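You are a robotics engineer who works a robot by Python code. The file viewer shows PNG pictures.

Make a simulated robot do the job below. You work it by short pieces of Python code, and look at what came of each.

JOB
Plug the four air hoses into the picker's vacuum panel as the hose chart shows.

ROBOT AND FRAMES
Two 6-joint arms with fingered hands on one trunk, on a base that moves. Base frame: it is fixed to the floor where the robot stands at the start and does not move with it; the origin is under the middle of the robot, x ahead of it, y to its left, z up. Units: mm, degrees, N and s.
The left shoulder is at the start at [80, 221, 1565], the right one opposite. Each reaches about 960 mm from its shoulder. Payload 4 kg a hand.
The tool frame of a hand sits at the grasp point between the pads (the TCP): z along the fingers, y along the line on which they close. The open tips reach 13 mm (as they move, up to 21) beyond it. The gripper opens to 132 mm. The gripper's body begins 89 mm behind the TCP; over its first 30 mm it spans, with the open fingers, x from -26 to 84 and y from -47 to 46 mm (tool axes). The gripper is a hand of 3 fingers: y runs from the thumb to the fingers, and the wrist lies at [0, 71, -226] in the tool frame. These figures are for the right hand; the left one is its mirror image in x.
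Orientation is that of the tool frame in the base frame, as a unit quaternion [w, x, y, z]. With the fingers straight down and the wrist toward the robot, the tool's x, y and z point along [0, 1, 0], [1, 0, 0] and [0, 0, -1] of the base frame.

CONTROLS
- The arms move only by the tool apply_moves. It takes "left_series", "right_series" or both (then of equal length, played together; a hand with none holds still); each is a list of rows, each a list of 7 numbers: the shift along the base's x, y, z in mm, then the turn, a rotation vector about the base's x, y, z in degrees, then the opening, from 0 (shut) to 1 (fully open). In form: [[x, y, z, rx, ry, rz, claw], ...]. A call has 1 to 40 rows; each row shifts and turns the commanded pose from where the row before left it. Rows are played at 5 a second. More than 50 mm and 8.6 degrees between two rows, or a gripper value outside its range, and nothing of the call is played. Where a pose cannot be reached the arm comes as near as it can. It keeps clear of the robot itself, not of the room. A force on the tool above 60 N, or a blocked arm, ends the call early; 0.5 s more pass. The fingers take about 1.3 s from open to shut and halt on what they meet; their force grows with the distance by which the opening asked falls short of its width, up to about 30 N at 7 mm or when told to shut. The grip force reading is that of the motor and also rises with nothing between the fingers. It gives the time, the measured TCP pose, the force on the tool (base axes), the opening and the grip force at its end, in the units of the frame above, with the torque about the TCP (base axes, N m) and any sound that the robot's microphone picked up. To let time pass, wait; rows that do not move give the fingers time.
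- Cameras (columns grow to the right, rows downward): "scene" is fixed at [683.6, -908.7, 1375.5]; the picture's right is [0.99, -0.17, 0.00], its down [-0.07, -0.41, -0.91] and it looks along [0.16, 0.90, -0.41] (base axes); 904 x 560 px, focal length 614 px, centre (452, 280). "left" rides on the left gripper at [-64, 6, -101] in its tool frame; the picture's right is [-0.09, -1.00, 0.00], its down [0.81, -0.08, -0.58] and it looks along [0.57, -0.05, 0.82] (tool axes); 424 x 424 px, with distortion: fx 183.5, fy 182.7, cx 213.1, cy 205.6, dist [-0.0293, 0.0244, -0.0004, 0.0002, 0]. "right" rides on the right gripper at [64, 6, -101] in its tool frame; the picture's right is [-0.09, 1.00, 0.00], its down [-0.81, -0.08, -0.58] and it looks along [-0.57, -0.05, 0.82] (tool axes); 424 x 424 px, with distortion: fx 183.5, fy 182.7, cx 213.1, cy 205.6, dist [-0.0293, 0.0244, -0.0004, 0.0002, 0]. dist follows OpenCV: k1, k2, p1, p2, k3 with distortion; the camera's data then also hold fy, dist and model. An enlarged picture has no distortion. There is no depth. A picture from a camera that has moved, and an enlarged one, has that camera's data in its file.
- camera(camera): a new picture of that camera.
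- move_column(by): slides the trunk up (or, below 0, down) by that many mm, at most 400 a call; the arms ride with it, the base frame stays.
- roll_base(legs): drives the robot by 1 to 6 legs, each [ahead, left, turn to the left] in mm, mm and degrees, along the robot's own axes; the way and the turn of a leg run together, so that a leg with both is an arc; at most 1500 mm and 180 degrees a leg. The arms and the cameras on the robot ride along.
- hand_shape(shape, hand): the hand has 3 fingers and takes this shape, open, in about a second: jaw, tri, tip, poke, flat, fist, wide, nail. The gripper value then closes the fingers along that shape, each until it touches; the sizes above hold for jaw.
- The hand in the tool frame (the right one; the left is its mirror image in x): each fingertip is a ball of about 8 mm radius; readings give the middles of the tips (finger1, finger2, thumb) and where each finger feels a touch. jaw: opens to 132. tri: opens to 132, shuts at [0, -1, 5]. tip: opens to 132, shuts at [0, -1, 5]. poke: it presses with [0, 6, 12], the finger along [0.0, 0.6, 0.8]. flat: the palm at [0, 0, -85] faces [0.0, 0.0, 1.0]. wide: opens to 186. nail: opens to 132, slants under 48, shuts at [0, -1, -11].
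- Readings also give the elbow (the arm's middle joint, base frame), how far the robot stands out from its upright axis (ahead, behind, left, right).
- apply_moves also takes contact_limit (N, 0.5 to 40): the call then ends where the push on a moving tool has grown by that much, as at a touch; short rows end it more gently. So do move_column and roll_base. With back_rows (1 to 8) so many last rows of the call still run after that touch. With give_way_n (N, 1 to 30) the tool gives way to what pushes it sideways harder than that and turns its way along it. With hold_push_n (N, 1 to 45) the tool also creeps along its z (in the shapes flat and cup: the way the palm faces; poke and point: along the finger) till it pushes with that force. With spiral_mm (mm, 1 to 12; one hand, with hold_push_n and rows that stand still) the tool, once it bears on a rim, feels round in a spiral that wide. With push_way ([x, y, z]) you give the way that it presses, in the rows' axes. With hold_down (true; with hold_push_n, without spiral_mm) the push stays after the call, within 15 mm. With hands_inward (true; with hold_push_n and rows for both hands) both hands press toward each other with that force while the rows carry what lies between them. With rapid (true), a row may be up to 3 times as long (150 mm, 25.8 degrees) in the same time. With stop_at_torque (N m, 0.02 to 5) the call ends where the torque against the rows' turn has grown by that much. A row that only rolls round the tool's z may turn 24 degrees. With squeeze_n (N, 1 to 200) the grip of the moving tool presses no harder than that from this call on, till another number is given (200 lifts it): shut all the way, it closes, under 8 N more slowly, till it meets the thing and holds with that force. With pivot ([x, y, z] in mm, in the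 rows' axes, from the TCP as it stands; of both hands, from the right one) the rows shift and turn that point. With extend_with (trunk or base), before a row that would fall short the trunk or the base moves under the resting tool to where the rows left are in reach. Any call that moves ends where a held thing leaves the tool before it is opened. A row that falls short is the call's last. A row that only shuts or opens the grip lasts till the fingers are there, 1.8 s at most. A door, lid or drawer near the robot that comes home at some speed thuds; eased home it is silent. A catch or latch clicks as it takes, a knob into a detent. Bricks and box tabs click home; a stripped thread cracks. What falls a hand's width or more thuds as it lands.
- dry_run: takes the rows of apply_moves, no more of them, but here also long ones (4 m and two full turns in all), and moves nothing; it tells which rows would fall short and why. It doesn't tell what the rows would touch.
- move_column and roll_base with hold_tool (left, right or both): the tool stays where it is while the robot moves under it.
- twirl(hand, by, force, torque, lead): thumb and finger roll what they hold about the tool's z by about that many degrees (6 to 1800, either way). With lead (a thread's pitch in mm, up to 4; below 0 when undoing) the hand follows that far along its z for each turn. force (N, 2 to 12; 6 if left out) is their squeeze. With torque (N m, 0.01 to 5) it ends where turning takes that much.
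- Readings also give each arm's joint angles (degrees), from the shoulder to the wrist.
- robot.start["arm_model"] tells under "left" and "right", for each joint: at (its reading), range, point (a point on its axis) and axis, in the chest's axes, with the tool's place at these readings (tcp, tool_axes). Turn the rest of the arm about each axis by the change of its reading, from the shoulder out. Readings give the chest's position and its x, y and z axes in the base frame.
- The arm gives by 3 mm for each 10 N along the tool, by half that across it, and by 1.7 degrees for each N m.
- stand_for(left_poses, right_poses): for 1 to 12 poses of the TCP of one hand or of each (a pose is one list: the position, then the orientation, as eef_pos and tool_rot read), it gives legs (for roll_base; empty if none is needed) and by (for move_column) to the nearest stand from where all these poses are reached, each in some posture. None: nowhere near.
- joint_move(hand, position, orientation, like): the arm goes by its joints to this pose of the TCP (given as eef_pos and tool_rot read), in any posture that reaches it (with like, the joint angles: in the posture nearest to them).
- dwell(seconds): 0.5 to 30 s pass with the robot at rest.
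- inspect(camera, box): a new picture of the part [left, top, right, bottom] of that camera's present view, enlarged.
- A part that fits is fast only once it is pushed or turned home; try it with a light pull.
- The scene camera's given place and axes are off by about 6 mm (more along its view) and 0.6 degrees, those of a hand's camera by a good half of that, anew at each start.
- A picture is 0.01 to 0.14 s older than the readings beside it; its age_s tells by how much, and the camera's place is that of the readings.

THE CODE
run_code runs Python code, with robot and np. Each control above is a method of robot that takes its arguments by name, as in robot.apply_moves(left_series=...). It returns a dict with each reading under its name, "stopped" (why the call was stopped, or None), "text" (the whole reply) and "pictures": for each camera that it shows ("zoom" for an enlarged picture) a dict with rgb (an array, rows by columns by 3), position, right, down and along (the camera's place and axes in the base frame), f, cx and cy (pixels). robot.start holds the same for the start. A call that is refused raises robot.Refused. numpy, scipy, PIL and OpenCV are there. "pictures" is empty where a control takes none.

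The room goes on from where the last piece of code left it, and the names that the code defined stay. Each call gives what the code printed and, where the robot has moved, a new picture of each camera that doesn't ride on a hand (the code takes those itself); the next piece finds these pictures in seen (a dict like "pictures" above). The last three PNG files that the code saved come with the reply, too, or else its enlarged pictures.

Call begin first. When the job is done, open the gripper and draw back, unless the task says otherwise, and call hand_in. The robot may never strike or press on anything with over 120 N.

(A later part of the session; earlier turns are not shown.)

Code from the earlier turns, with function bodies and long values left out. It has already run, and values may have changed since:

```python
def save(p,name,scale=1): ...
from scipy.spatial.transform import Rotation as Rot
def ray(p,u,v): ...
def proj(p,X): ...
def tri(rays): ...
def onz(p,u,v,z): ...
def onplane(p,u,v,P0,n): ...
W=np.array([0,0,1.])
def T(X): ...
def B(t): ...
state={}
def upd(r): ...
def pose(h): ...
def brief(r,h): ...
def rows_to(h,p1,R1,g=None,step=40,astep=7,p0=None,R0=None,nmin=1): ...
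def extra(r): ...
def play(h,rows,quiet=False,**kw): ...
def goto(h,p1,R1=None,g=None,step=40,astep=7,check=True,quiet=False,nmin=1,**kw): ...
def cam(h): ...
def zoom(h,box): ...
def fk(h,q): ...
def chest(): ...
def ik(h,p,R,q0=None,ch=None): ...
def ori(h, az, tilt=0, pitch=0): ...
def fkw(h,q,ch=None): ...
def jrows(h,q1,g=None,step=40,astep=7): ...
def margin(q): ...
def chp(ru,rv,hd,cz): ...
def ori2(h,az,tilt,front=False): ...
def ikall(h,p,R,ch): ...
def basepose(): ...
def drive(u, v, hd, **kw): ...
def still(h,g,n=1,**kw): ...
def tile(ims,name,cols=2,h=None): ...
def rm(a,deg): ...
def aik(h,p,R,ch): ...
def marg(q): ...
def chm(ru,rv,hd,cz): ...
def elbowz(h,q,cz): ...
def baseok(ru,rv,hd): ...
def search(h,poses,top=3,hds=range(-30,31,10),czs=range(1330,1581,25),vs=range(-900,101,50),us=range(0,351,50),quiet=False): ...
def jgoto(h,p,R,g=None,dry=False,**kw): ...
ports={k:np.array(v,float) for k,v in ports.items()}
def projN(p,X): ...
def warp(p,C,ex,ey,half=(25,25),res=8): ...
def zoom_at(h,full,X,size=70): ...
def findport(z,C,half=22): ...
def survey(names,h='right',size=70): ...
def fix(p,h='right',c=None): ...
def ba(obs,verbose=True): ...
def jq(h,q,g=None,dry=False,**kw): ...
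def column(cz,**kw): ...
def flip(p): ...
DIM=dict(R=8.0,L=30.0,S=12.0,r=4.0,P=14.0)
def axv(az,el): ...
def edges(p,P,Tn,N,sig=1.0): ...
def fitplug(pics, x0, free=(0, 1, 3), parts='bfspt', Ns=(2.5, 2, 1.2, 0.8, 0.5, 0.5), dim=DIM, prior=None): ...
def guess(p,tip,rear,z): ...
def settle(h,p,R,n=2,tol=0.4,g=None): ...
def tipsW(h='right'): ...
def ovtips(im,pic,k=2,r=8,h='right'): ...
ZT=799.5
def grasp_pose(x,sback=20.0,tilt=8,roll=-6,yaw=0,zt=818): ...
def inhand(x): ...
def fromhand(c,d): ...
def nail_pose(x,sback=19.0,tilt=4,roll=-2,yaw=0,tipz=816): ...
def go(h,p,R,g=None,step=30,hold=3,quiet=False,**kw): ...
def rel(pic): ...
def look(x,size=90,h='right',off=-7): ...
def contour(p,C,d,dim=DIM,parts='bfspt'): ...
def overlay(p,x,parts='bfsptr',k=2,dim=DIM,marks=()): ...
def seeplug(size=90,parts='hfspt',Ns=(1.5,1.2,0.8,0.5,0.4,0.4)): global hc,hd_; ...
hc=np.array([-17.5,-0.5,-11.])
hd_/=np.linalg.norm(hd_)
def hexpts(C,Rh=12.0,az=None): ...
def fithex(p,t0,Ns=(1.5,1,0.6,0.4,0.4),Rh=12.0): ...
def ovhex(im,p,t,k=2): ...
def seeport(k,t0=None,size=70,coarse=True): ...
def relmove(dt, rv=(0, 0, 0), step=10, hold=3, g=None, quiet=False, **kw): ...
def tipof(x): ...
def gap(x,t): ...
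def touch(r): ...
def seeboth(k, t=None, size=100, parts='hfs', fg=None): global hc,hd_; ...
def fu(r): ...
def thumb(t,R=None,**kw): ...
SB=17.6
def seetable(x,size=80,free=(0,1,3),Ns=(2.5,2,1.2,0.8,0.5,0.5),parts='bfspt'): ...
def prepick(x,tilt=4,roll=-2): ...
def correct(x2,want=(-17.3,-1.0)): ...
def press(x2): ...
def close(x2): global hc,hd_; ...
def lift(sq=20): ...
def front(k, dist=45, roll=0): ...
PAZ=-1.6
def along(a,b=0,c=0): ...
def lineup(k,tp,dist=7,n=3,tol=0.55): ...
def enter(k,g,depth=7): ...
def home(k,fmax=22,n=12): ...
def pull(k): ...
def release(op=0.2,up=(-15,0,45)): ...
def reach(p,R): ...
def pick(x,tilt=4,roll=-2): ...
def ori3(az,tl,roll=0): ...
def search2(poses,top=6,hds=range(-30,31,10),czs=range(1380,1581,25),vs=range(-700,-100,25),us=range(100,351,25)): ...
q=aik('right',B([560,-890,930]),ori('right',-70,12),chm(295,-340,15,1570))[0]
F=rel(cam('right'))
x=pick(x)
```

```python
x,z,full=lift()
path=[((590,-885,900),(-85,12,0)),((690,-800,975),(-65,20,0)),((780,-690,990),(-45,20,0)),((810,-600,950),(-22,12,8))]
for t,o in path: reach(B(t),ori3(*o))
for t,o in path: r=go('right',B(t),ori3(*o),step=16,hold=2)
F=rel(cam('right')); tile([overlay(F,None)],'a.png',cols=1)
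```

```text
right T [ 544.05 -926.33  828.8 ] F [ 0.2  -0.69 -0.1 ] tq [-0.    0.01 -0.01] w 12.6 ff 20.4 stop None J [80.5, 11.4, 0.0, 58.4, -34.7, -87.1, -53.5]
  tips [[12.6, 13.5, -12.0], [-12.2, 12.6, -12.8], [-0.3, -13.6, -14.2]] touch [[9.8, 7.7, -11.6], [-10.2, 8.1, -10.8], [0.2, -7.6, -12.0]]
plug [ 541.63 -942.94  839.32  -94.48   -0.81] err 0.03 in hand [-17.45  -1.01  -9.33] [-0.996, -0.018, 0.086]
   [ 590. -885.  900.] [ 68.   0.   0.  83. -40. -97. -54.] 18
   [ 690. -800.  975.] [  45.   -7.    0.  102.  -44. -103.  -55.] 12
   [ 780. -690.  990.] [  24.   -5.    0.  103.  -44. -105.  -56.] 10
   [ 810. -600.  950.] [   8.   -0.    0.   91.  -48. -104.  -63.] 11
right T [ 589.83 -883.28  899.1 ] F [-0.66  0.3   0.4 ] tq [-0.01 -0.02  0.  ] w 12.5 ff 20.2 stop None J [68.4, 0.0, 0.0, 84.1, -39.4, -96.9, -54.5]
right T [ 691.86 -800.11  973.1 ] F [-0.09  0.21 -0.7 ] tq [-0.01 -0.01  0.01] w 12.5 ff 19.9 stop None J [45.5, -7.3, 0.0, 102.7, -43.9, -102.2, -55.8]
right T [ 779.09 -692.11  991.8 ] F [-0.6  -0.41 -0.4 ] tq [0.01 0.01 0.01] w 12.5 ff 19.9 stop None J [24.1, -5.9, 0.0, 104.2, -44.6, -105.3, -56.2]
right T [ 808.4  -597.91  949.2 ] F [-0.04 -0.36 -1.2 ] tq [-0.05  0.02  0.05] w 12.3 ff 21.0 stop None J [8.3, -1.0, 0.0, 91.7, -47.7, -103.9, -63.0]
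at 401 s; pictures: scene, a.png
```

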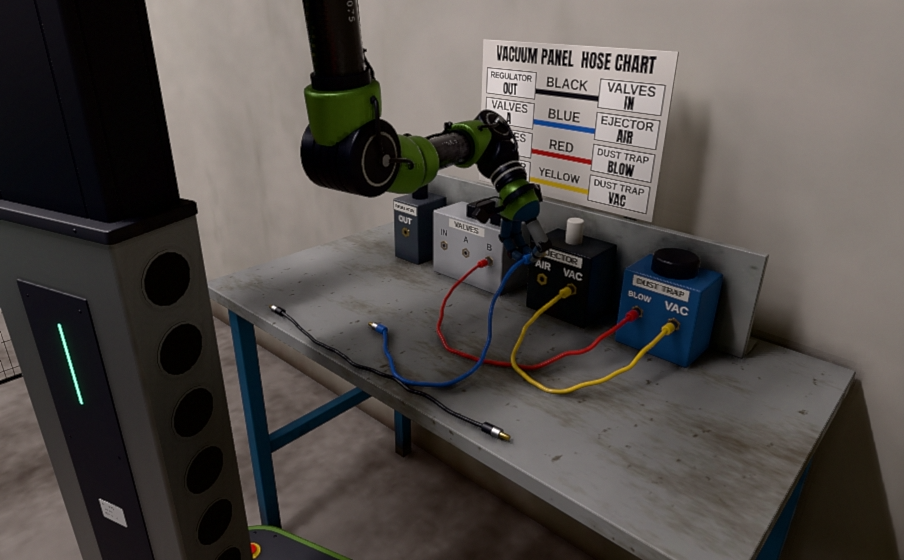

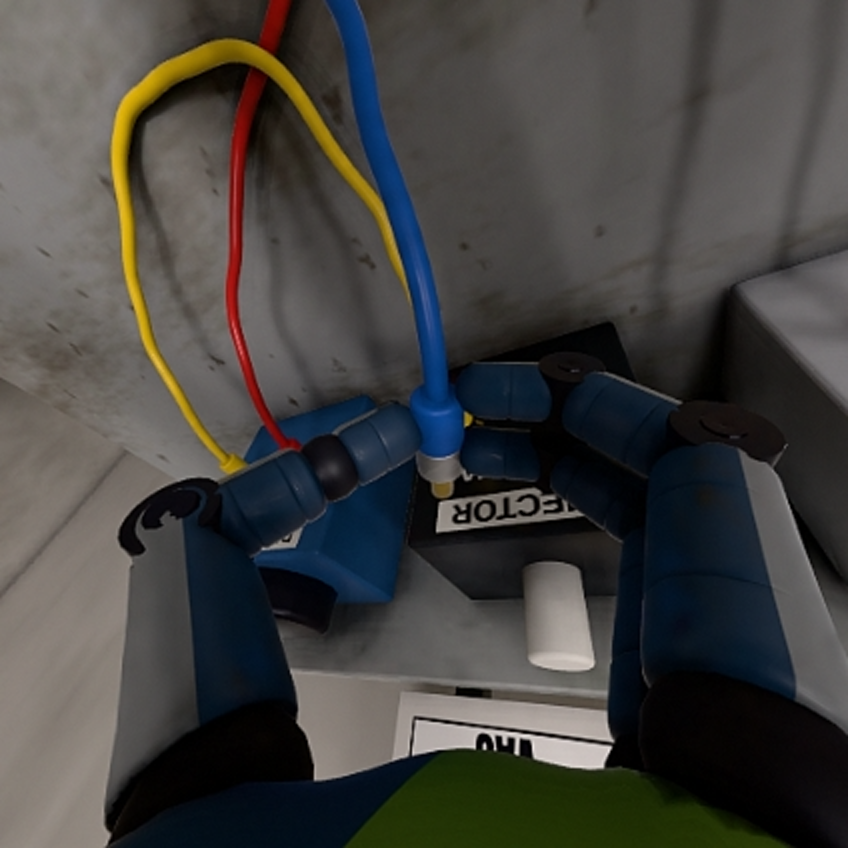

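```python
za=zoom('scene',[300,310,520,450])
ports['AIR']=np.array([906,-567,876.5])
def front(k,dist=45,roll=0,tilt=3.5):
    R=ori('right',PAZ,tilt); d=R.apply(hd_); a=axv(PAZ,0)
    w=np.cross(d,a); R=Rot.from_rotvec(w*np.array([0,0,1]))*R
    R=Rot.from_rotvec(-a*roll,degrees=True)*R if roll else R
    p=B(ports[k])-a*(dist+DIM['P'])-R.apply(hc); return p,R
p,R=front('AIR',20,15,4); print(T(p))
go('right',p+W*60,R,step=12,hold=2); go('right',p,R,step=10,contact_limit=5)
x,z,full=seeplug(); tp,zp=seeport('AIR'); print(gap(x,tp))
zb=zoom('scene',[300,310,520,450])
tile([za,zb],'b.png',cols=1,h=450)
tile([overlay(full,None),ovhex(overlay(zp,x,'fspt'),zp,tp)],'a.png')
```

```text
[ 854.19 -567.6   866.15]
right T [ 855.57 -568.3   926.8 ] F [ 0.05 -0.56  0.1 ] tq [ 0.   -0.03 -0.02] w 12.2 ff 19.9 stop None J [2.4, 6.2, 0.0, 77.6, -54.3, -94.2, -75.0]
right T [ 854.79 -566.74  866.  ] F [-0.27 -0.17 -0.8 ] tq [-0.01  0.01  0.02] w 11.9 ff 19.7 stop None J [2.3, 9.3, 0.0, 63.2, -54.1, -87.0, -65.8]
plug [ 871.5  -565.5   876.1    -1.46   -1.25] err 0.07 in hand [-17.39  -1.29  -8.89] [-0.995, -0.014, 0.097]
port AIR [ 906.29 -565.64  876.54] err 0.00
[19.78  0.79  0.77]
at 406 s; pictures: scene, b.png, a.png
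```

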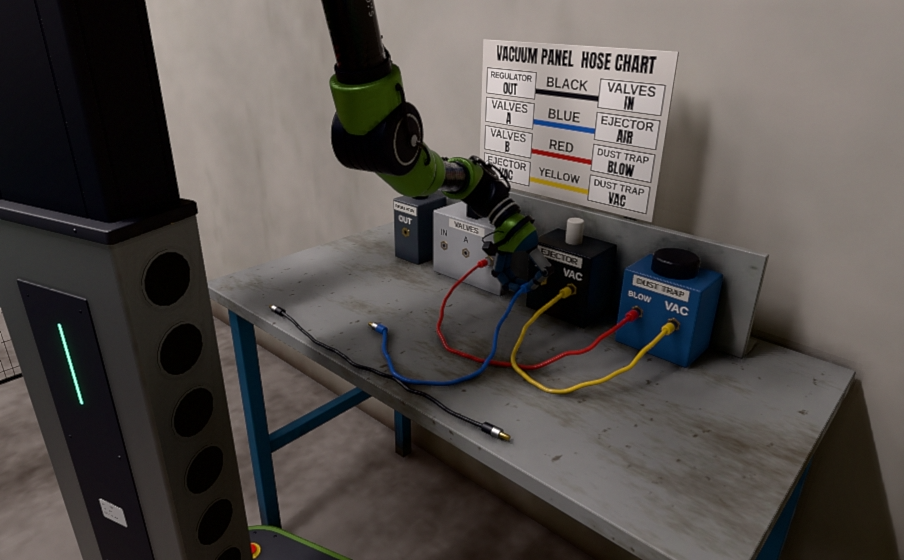

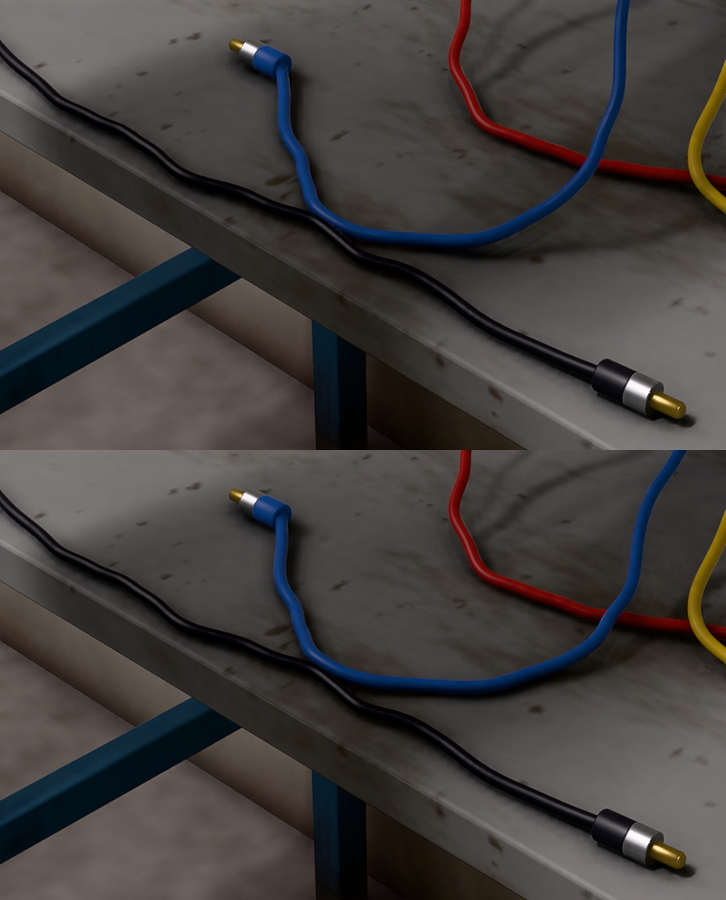

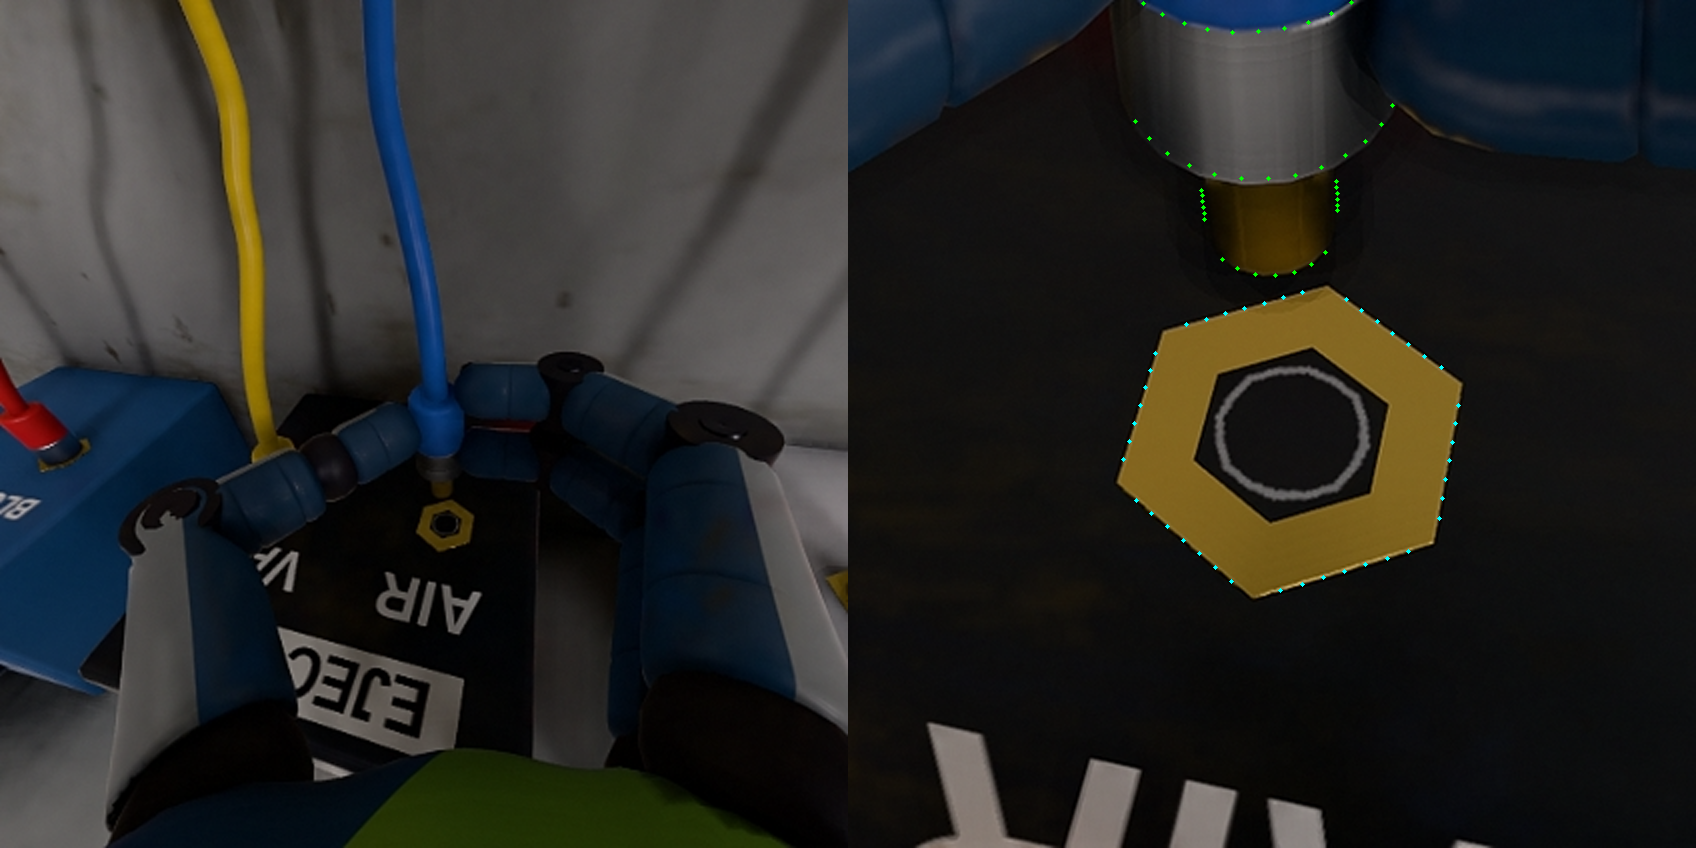

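```python
tp,im1,g=lineup('AIR',tp)
im2=enter('AIR',g)
tile([im1,im2],'a.png')
```

```text
port AIR [ 906.4  -566.53  876.55] err 0.03
  gap [ 7.64  0.19 -0.23]
right T [ 880.84 -567.58  865.6 ] F [-1.18  0.46  1.  ] tq [ 0.03 -0.05  0.04] w 12.0 ff 20.0 stop stopped in row 15 (right hand): the force on the tool changed by as much as was asked; the commanded pose now lies on the row's line, as far along as the tool got J [3.1, 13.8, 0.0, 57.1, -54.4, -85.4, -64.9]
  ! stopped in row 15 (right hand): the force on the tool changed by as much as was asked; the commanded pose now lies on the row's line, as far along as the tool got
right T [ 880.84 -567.58  865.6 ] F [-0.63  1.58 -0.2 ] tq [-0.01 -0.02 -0.01] w 12.0 ff 19.9 stop None J [3.1, 13.8, 0.0, 57.1, -54.4, -85.4, -64.9]
  tips [[12.6, 13.5, -12.0], [-11.6, 10.9, -12.2], [-0.1, -14.3, -12.8]] touch [[10.2, 8.2, -11.1], [-11.0, 7.6, -9.6], [-0.2, -7.1, -11.8]]
  plug az/el [-0.69  2.02] in hand [-18.23  -1.44  -9.11] face gap 9.4 err 0.03
at 412 s; pictures: scene, a.png
```

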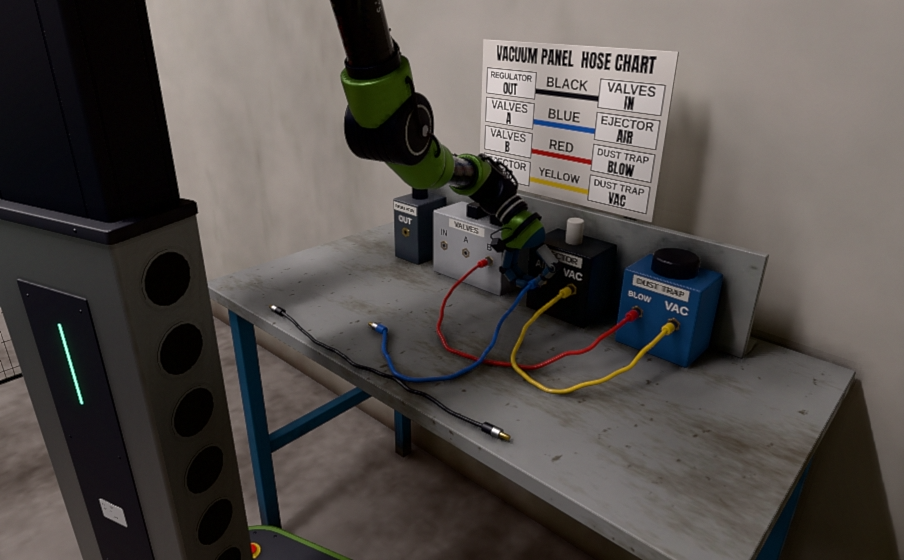

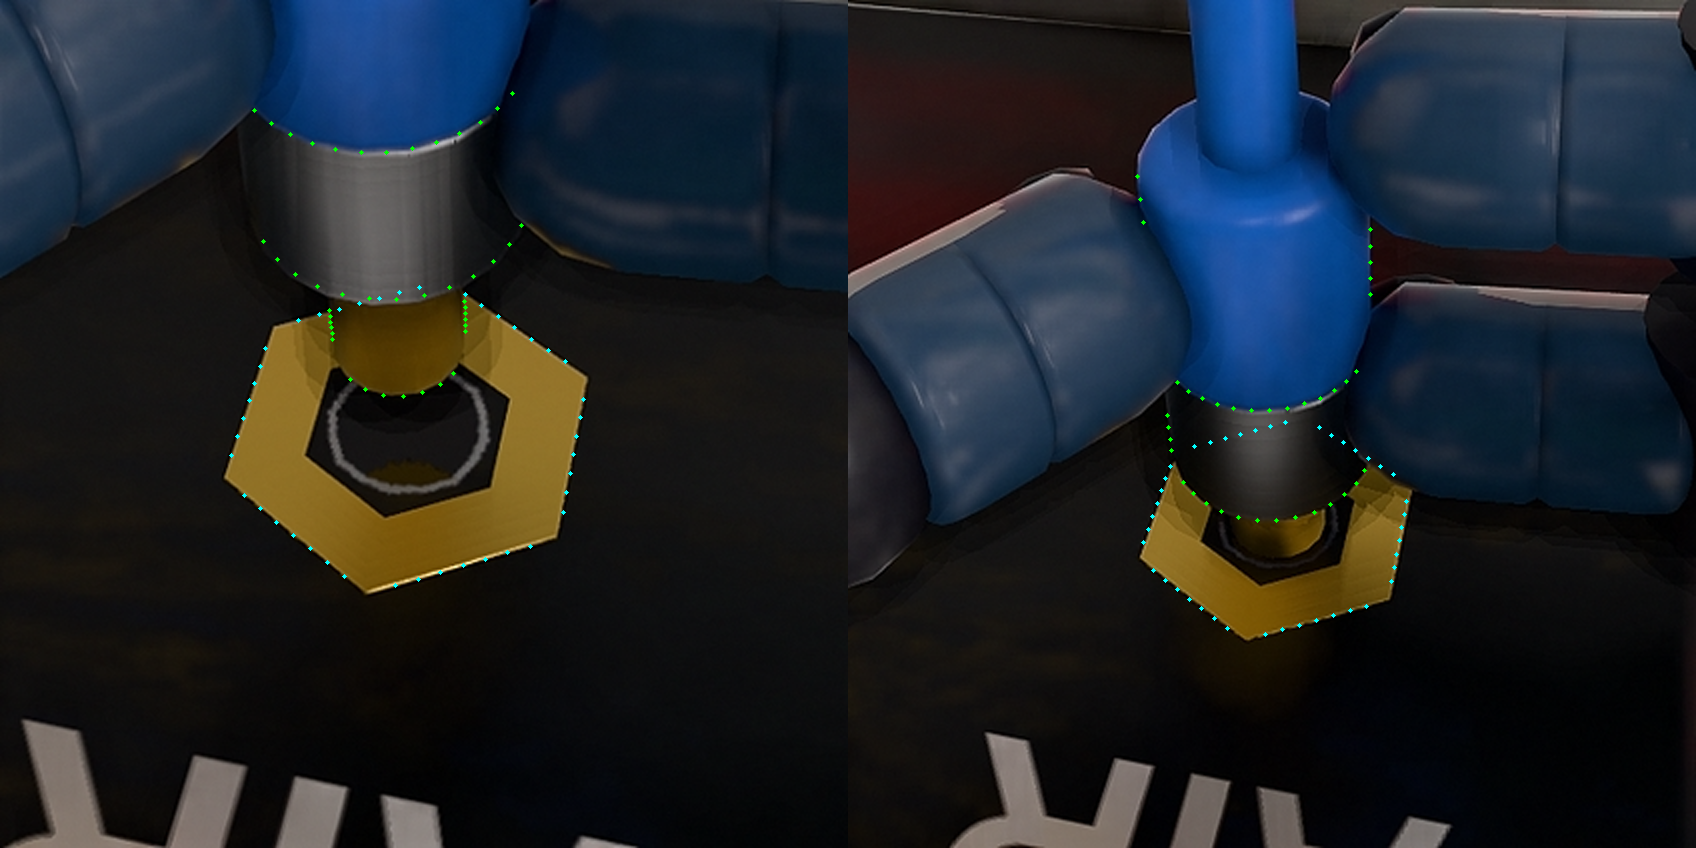

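```python
snap,im1=home('AIR'); print(snap)
im2=pull('AIR') if snap else im1
tile([im1,im2],'a.png')
if snap:
    release(0.19,up=(-15,12,45)); relmove([-70,0,40],step=25,hold=2)
```

```text
F [-4.67  0.66  1.  ] 19.5  F [-3.1   0.51  0.1 ] 20.6  F [-5.21  0.32  0.5 ] 20.0  F [-6.98  0.24  0.4 ] 19.8  F [-10.12   2.1    0.8 ] 20.8  F [-10.29   0.02  -0.5 ] 19.9  F [-13.91   0.84   2.4 ] 20.2  ! heard: snap
  F [-10.93   0.82   1.4 ] 20.0
right T [ 890.82 -567.21  865.8 ] F [-12.34   2.26   1.6 ] tq [-0.   -0.21 -0.02] w 11.8 ff 20.3 stop None J [3.5, 16.6, 0.0, 52.9, -54.6, -84.7, -64.2]
  plug az/el [-1.56 -0.57] in hand [-17.33  -1.2   -8.73] face gap -0.0 err 0.03
True
-11.7 -9.5 -8.5 -5.3 -1.7 -0.1 2.1 4.1 
  plug az/el [-1.69 -0.48] in hand [-18.46  -1.63  -7.65] face gap -0.0 err 0.03
right T [ 888.19 -567.22  867.  ] F [0.24 0.45 0.1 ] tq [0.03 0.   0.  ] w 25.4 ff 0.0 stop None J [3.2, 15.5, 0.0, 54.9, -54.5, -85.2, -64.7]
  tips [[12.5, 20.5, -10.7], [-12.5, 21.4, -10.7], [-0.7, -20.8, -12.2]] touch None
right T [ 869.82 -555.98  910.3 ] F [ 0.1  -1.13  0.1 ] tq [ 0.01 -0.02  0.04] w 25.4 ff 0.1 stop None J [1.3, 9.4, 0.0, 71.1, -53.9, -92.6, -71.8]
right T [ 798.03 -555.66  952.1 ] F [-0.23  0.19  0.2 ] tq [ 0.02  0.02 -0.01] w 25.4 ff 0.1 stop None J [-1.4, -2.8, 0.0, 92.5, -54.3, -100.2, -77.7]
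at 437 s; pictures: scene, a.png
```

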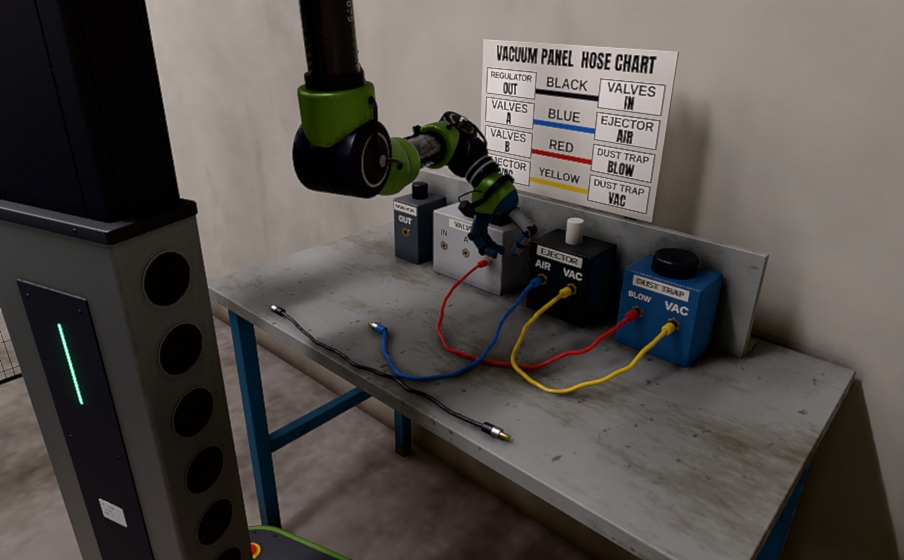

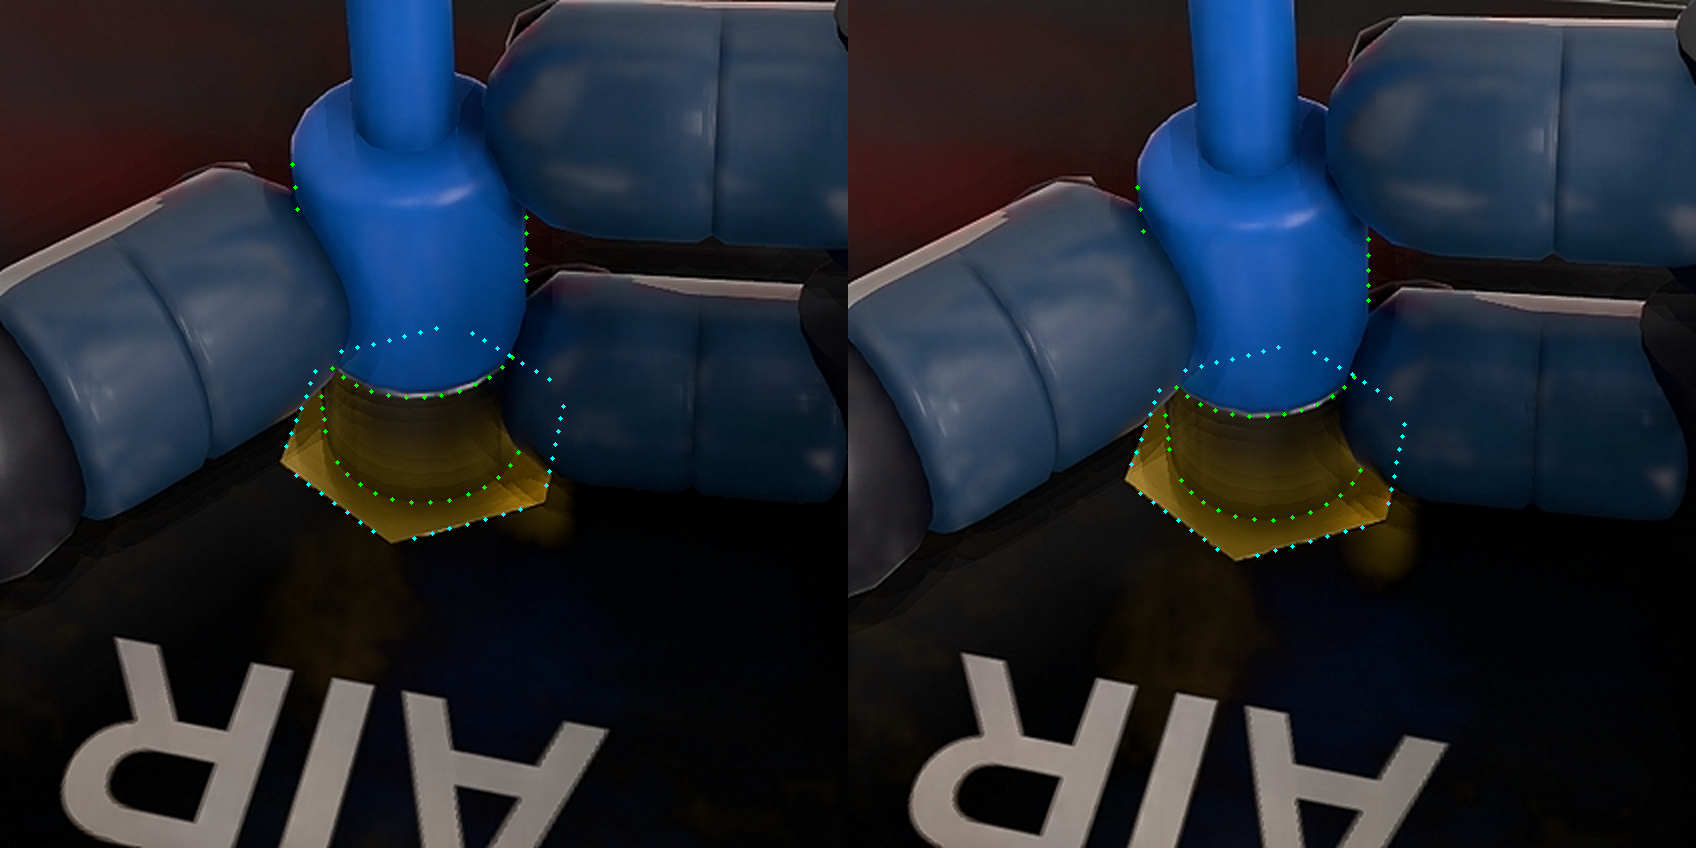

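```python
S1=robot.camera(camera='scene')['pictures']['scene']
a,b=T(onz(S1,369,323.5,816)),T(onz(S1,386,330,816)); print(a,b,np.degrees(np.arctan2(a[1]-b[1],a[0]-b[0])))
search2([((650,-380,798),(90,4,-2)),((650,-380,880),(90,4,0)),((740,-370,920),(45,4,0)),((830,-366,880),(0,4,10)),((896,-366,866),(0,4,15))],vs=range(-500,0,25))
```

```text
[ 626.37 -348.06  816.  ] [ 629.46 -391.17  816.  ] 94.10215256177169
  19 (200, -75, 20, 1455) [[51, -16, 102, 25, -57, 142], [52, -18, 117, 24, -67, 147], [33, -6, 113, -18, -71, -146], [20, 13, 82, -50, -90, -91], [18, 25, 60, -55, -86, -82]]
  19 (200, -75, 20, 1480) [[51, -15, 97, 27, -53, 140], [52, -18, 113, 25, -63, 145], [33, -7, 110, -19, -67, -145], [20, 13, 77, -50, -88, -88], [18, 26, 54, -56, -83, -78]]
  19 (175, -100, 30, 1455) [[62, -16, 102, 26, -57, 141], [63, -18, 117, 25, -68, 146], [44, -7, 114, -18, -71, -147], [31, 12, 83, -50, -90, -91], [29, 24, 61, -55, -86, -82]]
  19 (175, -100, 30, 1480) [[62, -15, 97, 27, -54, 139], [63, -18, 113, 26, -64, 144], [44, -7, 110, -18, -67, -146], [31, 12, 78, -50, -87, -88], [29, 25, 55, -56, -83, -78]]
  19 (150, -100, 30, 1455) [[59, -13, 100, 25, -57, 144], [60, -14, 114, 23, -67, 149], [43, -3, 110, -18, -71, -146], [31, 16, 77, -50, -89, -90], [29, 29, 53, -56, -84, -80]]
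  19 (175, -100, 30, 1430) [[62, -16, 107, 25, -61, 143], [63, -17, 121, 24, -72, 148], [44, -6, 117, -17, -75, -149], [31, 12, 87, -50, -93, -94], [29, 23, 66, -55, -89, -86]]
at 437 s; pictures: none, as the robot has not moved
```

```python
def search2(poses,top=5,hds=range(-30,31,10),czs=range(1380,1581,25),vs=range(-700,-100,25),us=range(100,351,25)):
    P=[(B(t),ori3(*o).as_matrix()) for t,o in poses]; res=[]
    for ru in us:
      for rv in vs:
        for hd in hds:
          if not baseok(ru,rv,hd): continue
          for cz in czs:
            ch=chm(ru,rv,hd,cz); m=99;qs=[]
            for p,R in P:
                s=aik('right',p,R,ch)
                if not s or s[0][6]>40: m=-99;break
                m=min(m,marg(s[0]));qs.append(s[0])
                if m<0:break
            if m>0: res.append((min(m,22)-0.03*abs(hd)-ru*0.01,ru,rv,hd,cz,qs))
    res.sort(key=lambda x:-x[0])
    for x in res[:top]: print(' ',round(x[0]),x[1:5],[q[[0,1,3,4,5,6]].round().astype(int).tolist() for q in x[5]])
search2([((645,-380,798),(94,4,-2)),((645,-380,880),(94,4,0)),((740,-370,920),(45,4,0)),((830,-366,880),(0,4,10)),((896,-366,866),(0,4,15))],vs=range(-600,0,25))
print('black L');search2([((565,-190,798),(80,4,-2)),((565,-190,880),(80,4,0)),((740,-180,920),(45,4,0)),((898,-178,866),(0,4,0))],vs=range(-600,0,25))
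print('black R');search2([((535,-715,798),(-90,4,-2)),((550,-700,880),(-85,4,0)),((760,-420,980),(-40,15,0)),((897,-302,866),(0,4,15))],vs=range(-600,0,25))
```

```text
7 (225, -325, 30, 1530) [[7, -24, 95, -15, -35, -150], [6, -29, 112, -14, -45, -152], [2, -11, 106, -37, -80, -104], [2, 15, 67, -46, -103, -62], [4, 32, 34, -49, -94, -53]]
  6 (200, -325, 30, 1505) [[10, -22, 98, -11, -39, -156], [9, -26, 115, -10, -49, -157], [4, -8, 107, -37, -82, -108], [3, 18, 67, -47, -104, -65], [5, 35, 33, -50, -95, -55]]
  6 (250, -275, 10, 1480) [[-10, -22, 102, -10, -44, -158], [-10, -25, 118, -9, -54, -159], [-15, -6, 109, -36, -85, -111], [-16, 19, 69, -47, -106, -68], [-15, 36, 38, -50, -98, -59]]
  6 (250, -300, 20, 1505) [[-4, -25, 100, -14, -39, -151], [-4, -29, 116, -13, -49, -153], [-8, -10, 109, -37, -83, -106], [-8, 15, 71, -46, -106, -65], [-7, 30, 43, -49, -99, -57]]
  6 (225, -325, 30, 1505) [[7, -26, 100, -14, -39, -152], [6, -30, 117, -13, -49, -154], [2, -11, 110, -37, -83, -106], [2, 14, 72, -46, -106, -65], [4, 29, 45, -50, -99, -58]]
black L
  15 (125, -100, 20, 1380) [[-1, -22, 119, -17, -63, -145], [-2, -21, 132, -18, -75, -148], [1, 10, 107, -34, -94, -124], [4, 44, 44, -40, -96, -74]]
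  15 (100, -125, 30, 1380) [[10, -23, 120, -17, -63, -145], [9, -22, 133, -17, -75, -148], [11, 10, 108, -34, -94, -125], [14, 43, 46, -40, -97, -75]]
  15 (200, -75, 0, 1380) [[-25, -22, 119, -20, -65, -141], [-26, -21, 132, -20, -76, -144], [-21, 11, 107, -35, -95, -123], [-17, 44, 44, -39, -97, -73]]
  15 (125, -175, 30, 1405) [[-4, -23, 116, -25, -64, -129], [-5, -23, 129, -26, -75, -134], [4, 8, 106, -36, -95, -117], [9, 42, 44, -39, -97, -69]]
  15 (125, -75, 20, 1380) [[5, -23, 120, -14, -61, -151], [4, -23, 133, -14, -73, -153], [4, 9, 109, -32, -92, -127], [6, 43, 47, -40, -96, -77]]
black R
  3 (200, -125, 30, 1555) [[93, 27, 30, -36, -77, -47], [89, 16, 64, -37, -95, -61], [38, 0, 99, -43, -107, -62], [19, 31, 32, -55, -81, -58]]
  3 (200, -100, 30, 1530) [[94, 29, 33, -36, -80, -50], [91, 18, 64, -38, -96, -64], [41, 1, 102, -44, -107, -68], [21, 25, 46, -55, -84, -67]]
  3 (225, -100, 20, 1555) [[82, 27, 31, -36, -78, -46], [79, 15, 64, -37, -95, -60], [27, 1, 98, -43, -107, -62], [8, 33, 29, -55, -81, -57]]
  3 (175, -125, 30, 1530) [[90, 26, 38, -35, -84, -49], [87, 17, 66, -37, -99, -61], [37, 4, 98, -44, -110, -65], [19, 34, 31, -55, -82, -60]]
  3 (150, -100, 30, 1505) [[89, 32, 33, -34, -84, -48], [86, 22, 62, -37, -101, -61], [40, 9, 96, -44, -110, -69], [22, 37, 31, -56, -81, -64]]
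at 437 s; pictures: none, as the robot has not moved
```

```python
print('blue pick');search2([((645,-380,798),(94,4,-2)),((645,-380,880),(94,4,0)),((740,-370,920),(45,4,0))],vs=range(-600,0,25),top=4)
print('A');search2([((740,-370,920),(45,4,0)),((830,-366,880),(0,4,10)),((896,-366,866),(0,4,15))],vs=range(-600,0,25),top=4)
print('black R pick');search2([((535,-715,798),(-90,4,-2)),((550,-700,880),(-85,4,0)),((680,-520,980),(-55,18,0))],vs=range(-600,0,25),top=4)
print('IN');search2([((680,-520,980),(-55,18,0)),((830,-310,930),(-10,10,10)),((897,-302,866),(0,4,15))],vs=range(-600,100,25),top=4)
```

```text
blue pick
  21 (100, -500, 0, 1380) [[-38, 21, 72, -20, -60, -139], [-39, 21, 85, -20, -72, -143], [-38, 44, 53, -39, -88, -98]]
  21 (100, -475, 0, 1380) [[-36, 18, 76, -19, -61, -142], [-37, 18, 89, -18, -72, -146], [-36, 41, 59, -39, -89, -101]]
  21 (100, -475, 0, 1405) [[-36, 19, 71, -20, -57, -140], [-37, 18, 86, -19, -68, -144], [-36, 41, 55, -39, -86, -98]]
  21 (100, -475, 0, 1430) [[-36, 19, 66, -21, -52, -139], [-37, 17, 82, -19, -64, -143], [-36, 41, 51, -39, -83, -95]]
A
  20 (175, -50, 10, 1405) [[21, 4, 110, -19, -79, -147], [10, 22, 76, -50, -93, -94], [9, 36, 50, -55, -87, -83]]
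  20 (125, -100, 30, 1430) [[42, 2, 109, -18, -75, -147], [31, 20, 75, -50, -91, -92], [29, 34, 49, -55, -85, -81]]
  20 (200, -50, 10, 1430) [[22, 0, 111, -18, -76, -147], [10, 18, 78, -50, -91, -92], [9, 31, 54, -55, -86, -82]]
  20 (175, -100, 20, 1455) [[28, -3, 110, -21, -73, -142], [17, 17, 76, -50, -92, -88], [16, 31, 51, -55, -86, -77]]
black R pick
  7 (250, -150, 20, 1580) [[82, 16, 43, -36, -79, -47], [78, 7, 71, -37, -95, -59], [37, -11, 105, -43, -105, -53]]
  6 (200, -175, 30, 1580) [[90, 20, 37, -35, -78, -44], [86, 9, 68, -36, -95, -57], [47, -8, 102, -43, -106, -53]]
  6 (225, -150, 20, 1580) [[79, 19, 38, -35, -79, -44], [75, 9, 68, -36, -96, -56], [36, -7, 102, -43, -106, -53]]
  6 (200, -150, 30, 1555) [[91, 21, 41, -35, -81, -48], [88, 12, 69, -37, -97, -60], [51, -6, 105, -44, -106, -59]]
IN
  13 (200, -50, 30, 1530) [[65, 1, 102, -44, -99, -72], [29, 8, 84, -51, -93, -77], [27, 24, 48, -56, -80, -70]]
  13 (150, 25, 30, 1480) [[69, 15, 92, -44, -100, -78], [38, 17, 80, -50, -89, -87], [35, 32, 44, -57, -76, -78]]
  12 (175, 50, 20, 1480) [[58, 15, 92, -44, -100, -78], [28, 17, 80, -50, -90, -86], [25, 33, 42, -57, -76, -77]]
  12 (225, -100, 30, 1555) [[60, -7, 105, -44, -100, -66], [22, 5, 83, -50, -96, -70], [21, 22, 46, -55, -83, -64]]
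at 437 s; pictures: none, as the robot has not moved
```

```python
q=aik('right',B([650,-390,940]),ori('right',80,6),chm(225,-325,30,1505))[0]; print(q)
jq('right',q)
drive(225,-325,30); column(1505); brief(state,'right')
F=rel(cam('right')); tile([overlay(F,None)],'a.png',cols=1)
```

```text
[   6.35  -30.58    0.    126.99  -19.39  -60.82 -140.15]
path [[798, -556, 952], [775, -547, 945], [752, -538, 945], [732, -530, 951], [714, -523, 963], [700, -517, 981], [689, -512, 1003], [689, -512, 1003]]
right T [ 690.05 -512.44 1004.2 ] F [-0.27 -0.17  0.2 ] tq [-0.02 -0.01 -0.01] w 25.4 ff 0.0 stop None J [6.2, -30.8, 0.0, 127.3, -19.9, -61.0, -139.9]
base [ 224.5 -322.2   29.5] None []
chest [381.3, -102.7, 1507.5] None []
right T [ 647.16 -394.61  939.8 ] F [ 0.96 -0.41  0.9 ] tq [-0.03 -0.    0.  ] w 25.4 ff 0.0 stop None J [6.2, -30.9, 0.0, 127.1, -19.8, -60.6, -139.8]
at 443 s; pictures: scene, a.png
```

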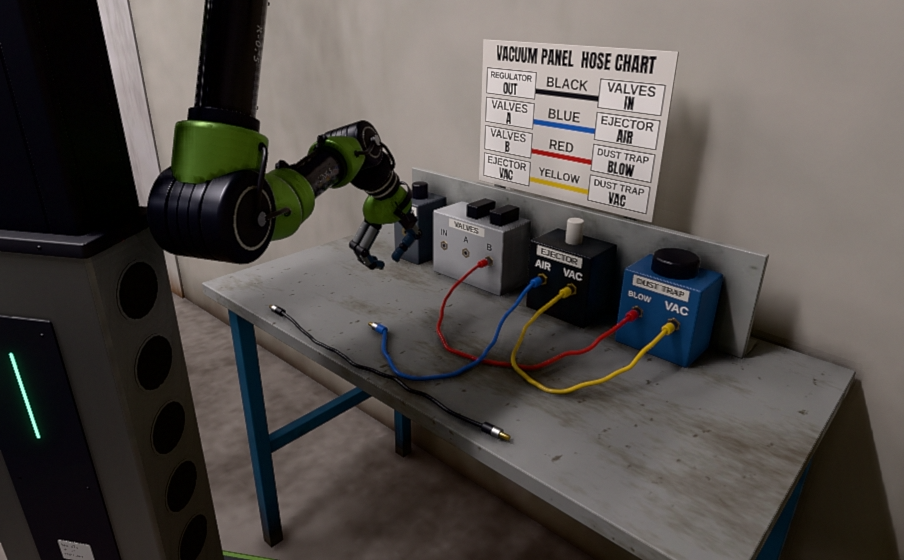

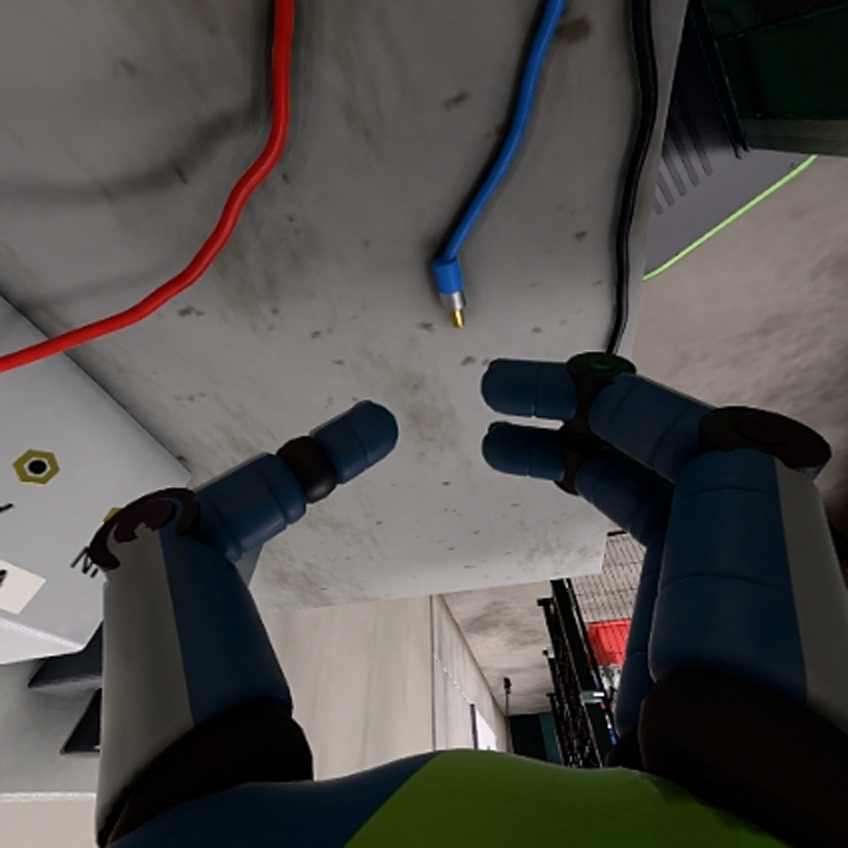

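```python
x=guess(F,(460/2,326/2),(446/2,258/2),ZT+8); x,z=seetable(x,60)
for tz in (810,880): reach(*nail_pose(x,SB,4,-2,0,tz))
go('right',*nail_pose(x,SB,4,-2,0,880),quiet=True)
x=pick(x)
```

```text
table plug [ 638.09 -365.33  807.5    89.09    0.  ] err 0.07
   [ 637. -382.  799.] [   4.  -26.    0.  100.  -20.  -40. -141.] 14
   [ 637. -382.  869.] [   4.  -29.    0.  114.  -17.  -51. -146.] 11
  table plug [ 638.3  -364.99  807.5    89.14    0.  ] err 0.12
right T [ 638.49 -383.16  803.6 ] F [ 0.23  0.59 -0.7 ] tq [-0.02  0.04 -0.01] w 27.9 ff 0.1 stop None J [4.2, -26.3, 0.0, 101.6, -20.2, -40.8, -140.8]
  table plug [ 638.75 -366.67  807.5    89.01    0.  ] err 0.11
  table plug [ 638.76 -368.51  809.01   89.09    0.  ] err 0.03
  in hand (array([-16.71,   0.21,  -2.77]), array([-1.  ,  0.  ,  0.07])) (array([-14.98,   0.21,  -4.41]), array([-1.  ,  0.  ,  0.07]))
  correct [-1.27 -2.29  0.  ]
right T [ 638.56 -386.34  801.  ] F [ 0.52 -0.31  3.8 ] tq [-0.03 -0.1  -0.04] w 26.6 ff 0.0 stop None J [5.0, -26.4, 0.0, 100.9, -20.2, -39.7, -141.3]
  tips [[11.7, 21.3, -11.0], [-12.6, 22.5, -11.1], [0.8, -22.1, -12.2]] touch [None, None, [5.0, -21.0, -1.4]]
  table plug [ 638.9  -368.61  810.07   89.03    0.  ] err 0.04
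  in hand (array([-18.31,   0.29,  -7.85]), array([-1.  ,  0.  ,  0.07]))
  table plug [ 640.03 -367.24  808.71   89.07    0.  ] err 0.03
  correct [-0.64  0.89  0.  ]
right T [ 638.19 -384.6   800.3 ] F [-0.08 -1.5   3.7 ] tq [ 0.   -0.11  0.  ] w 27.7 ff 0.1 stop None J [4.7, -26.4, 0.0, 100.9, -20.3, -39.8, -141.0]
  tips [[11.7, 21.3, -11.0], [-12.6, 22.5, -11.1], [0.3, -23.7, -11.5]] touch [None, None, [4.5, -21.9, -2.0]]
  table plug [ 639.15 -367.53  809.77   89.21    0.  ] err 0.04
  in hand (array([-17.69,  -0.35,  -8.29]), array([-1.  ,  0.  ,  0.07]))
right T [ 637.76 -383.72  798.7 ] F [-0.87  0.21  3.  ] tq [-0.01 -0.01  0.01] w 11.9 ff 12.6 stop None J [4.9, -26.3, 0.0, 100.6, -20.1, -39.7, -141.1]
  tips [[11.5, 13.3, -11.0], [-12.5, 13.3, -11.3], [-0.3, -14.0, -13.3]] touch [[9.3, 8.0, -10.6], [-11.2, 6.8, -9.1], [-0.5, -7.7, -12.2]]
plug [ 639.87 -365.81  809.2    86.47    0.2 ] err 0.04 in hand [-18.65  -1.4   -9.27] [-0.997, -0.041, 0.065]
at 460 s; pictures: scene, a.png
```

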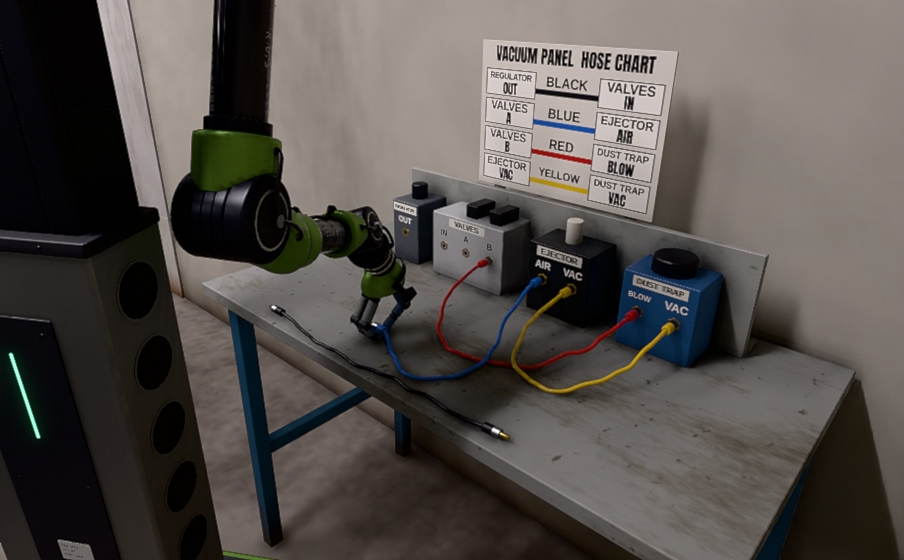

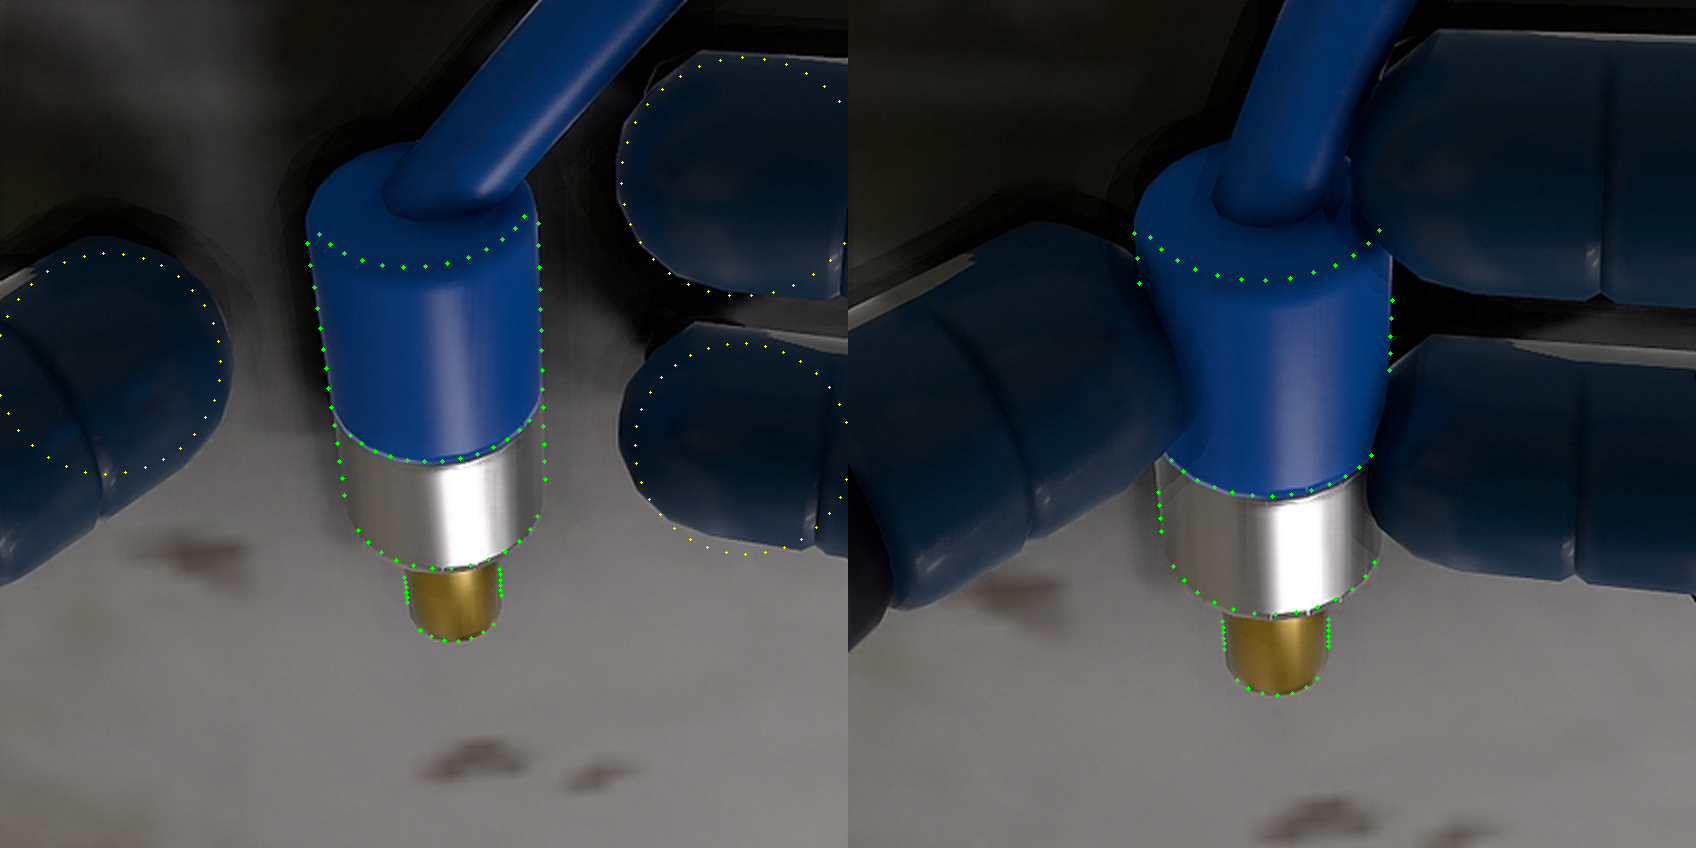

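```python
x,z,full=lift()
ports['A']=np.array([913,-365,876.5])
path=[((680,-370,900),(75,6,0)),((760,-360,915),(40,10,5)),((830,-362,905),(8,10,12))]
for t,o in path: reach(B(t),ori3(*o))
reach(*front('A',25,15))
for t,o in path: r=go('right',B(t),ori3(*o),step=16,hold=2,quiet=True)
x,z,full=seeplug()
go('right',*front('A',25,15),step=10,contact_limit=5)
x,z,full=seeplug(); tp,zp=seeport('A'); print(gap(x,tp))
tile([overlay(full,None),ovhex(overlay(zp,x,'fspt'),zp,tp)],'a.png')
```

```text
right T [ 637.62 -384.51  827.4 ] F [0.05 1.   0.  ] tq [ 0.02 -0.03 -0.02] w 11.5 ff 19.5 stop None J [4.7, -27.7, 0.0, 106.6, -18.5, -44.1, -143.2]
  tips [[11.5, 13.3, -11.0], [-12.5, 13.3, -11.3], [0.4, -12.7, -12.9]] touch [[8.7, 9.4, -11.4], [-10.7, 7.9, -8.8], [-0.1, -7.6, -11.8]]
plug [ 639.58 -366.01  836.56   86.04   -1.35] err 0.04 in hand [-19.11  -1.31  -7.94] [-0.995, -0.051, 0.089]
   [ 680. -370.  900.] [   2.  -23.    0.  115.  -25.  -60. -129.] 17
   [ 760. -360.  915.] [ -1. -10.   0. 106. -43. -81. -94.] 30
   [ 830. -362.  905.] [  -1.    9.    0.   81.  -52. -102.  -68.] 13
   [ 854. -365.  868.] [   1.   22.    0.   56.  -50. -103.  -63.] 12
plug [ 843.66 -358.46  916.42    3.77    4.89] err 0.06 in hand [-18.31  -1.56  -7.93] [-0.993, -0.058, 0.102]
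right T [ 856.29 -366.44  867.4 ] F [ 0.1   0.43 -0.4 ] tq [-0.01 -0.04  0.03] w 11.5 ff 14.2 stop None J [1.0, 20.7, 0.0, 58.3, -50.0, -102.8, -63.1]
plug [ 875.44 -365.72  875.19   -3.33   -2.23] err 0.06 in hand [-19.5   -1.79  -6.66] [-0.992, -0.071, 0.106]
port A [ 913.87 -366.04  876.3 ] err 0.03
[23.44  1.21  1.7 ]
at 470 s; pictures: scene, a.png
```

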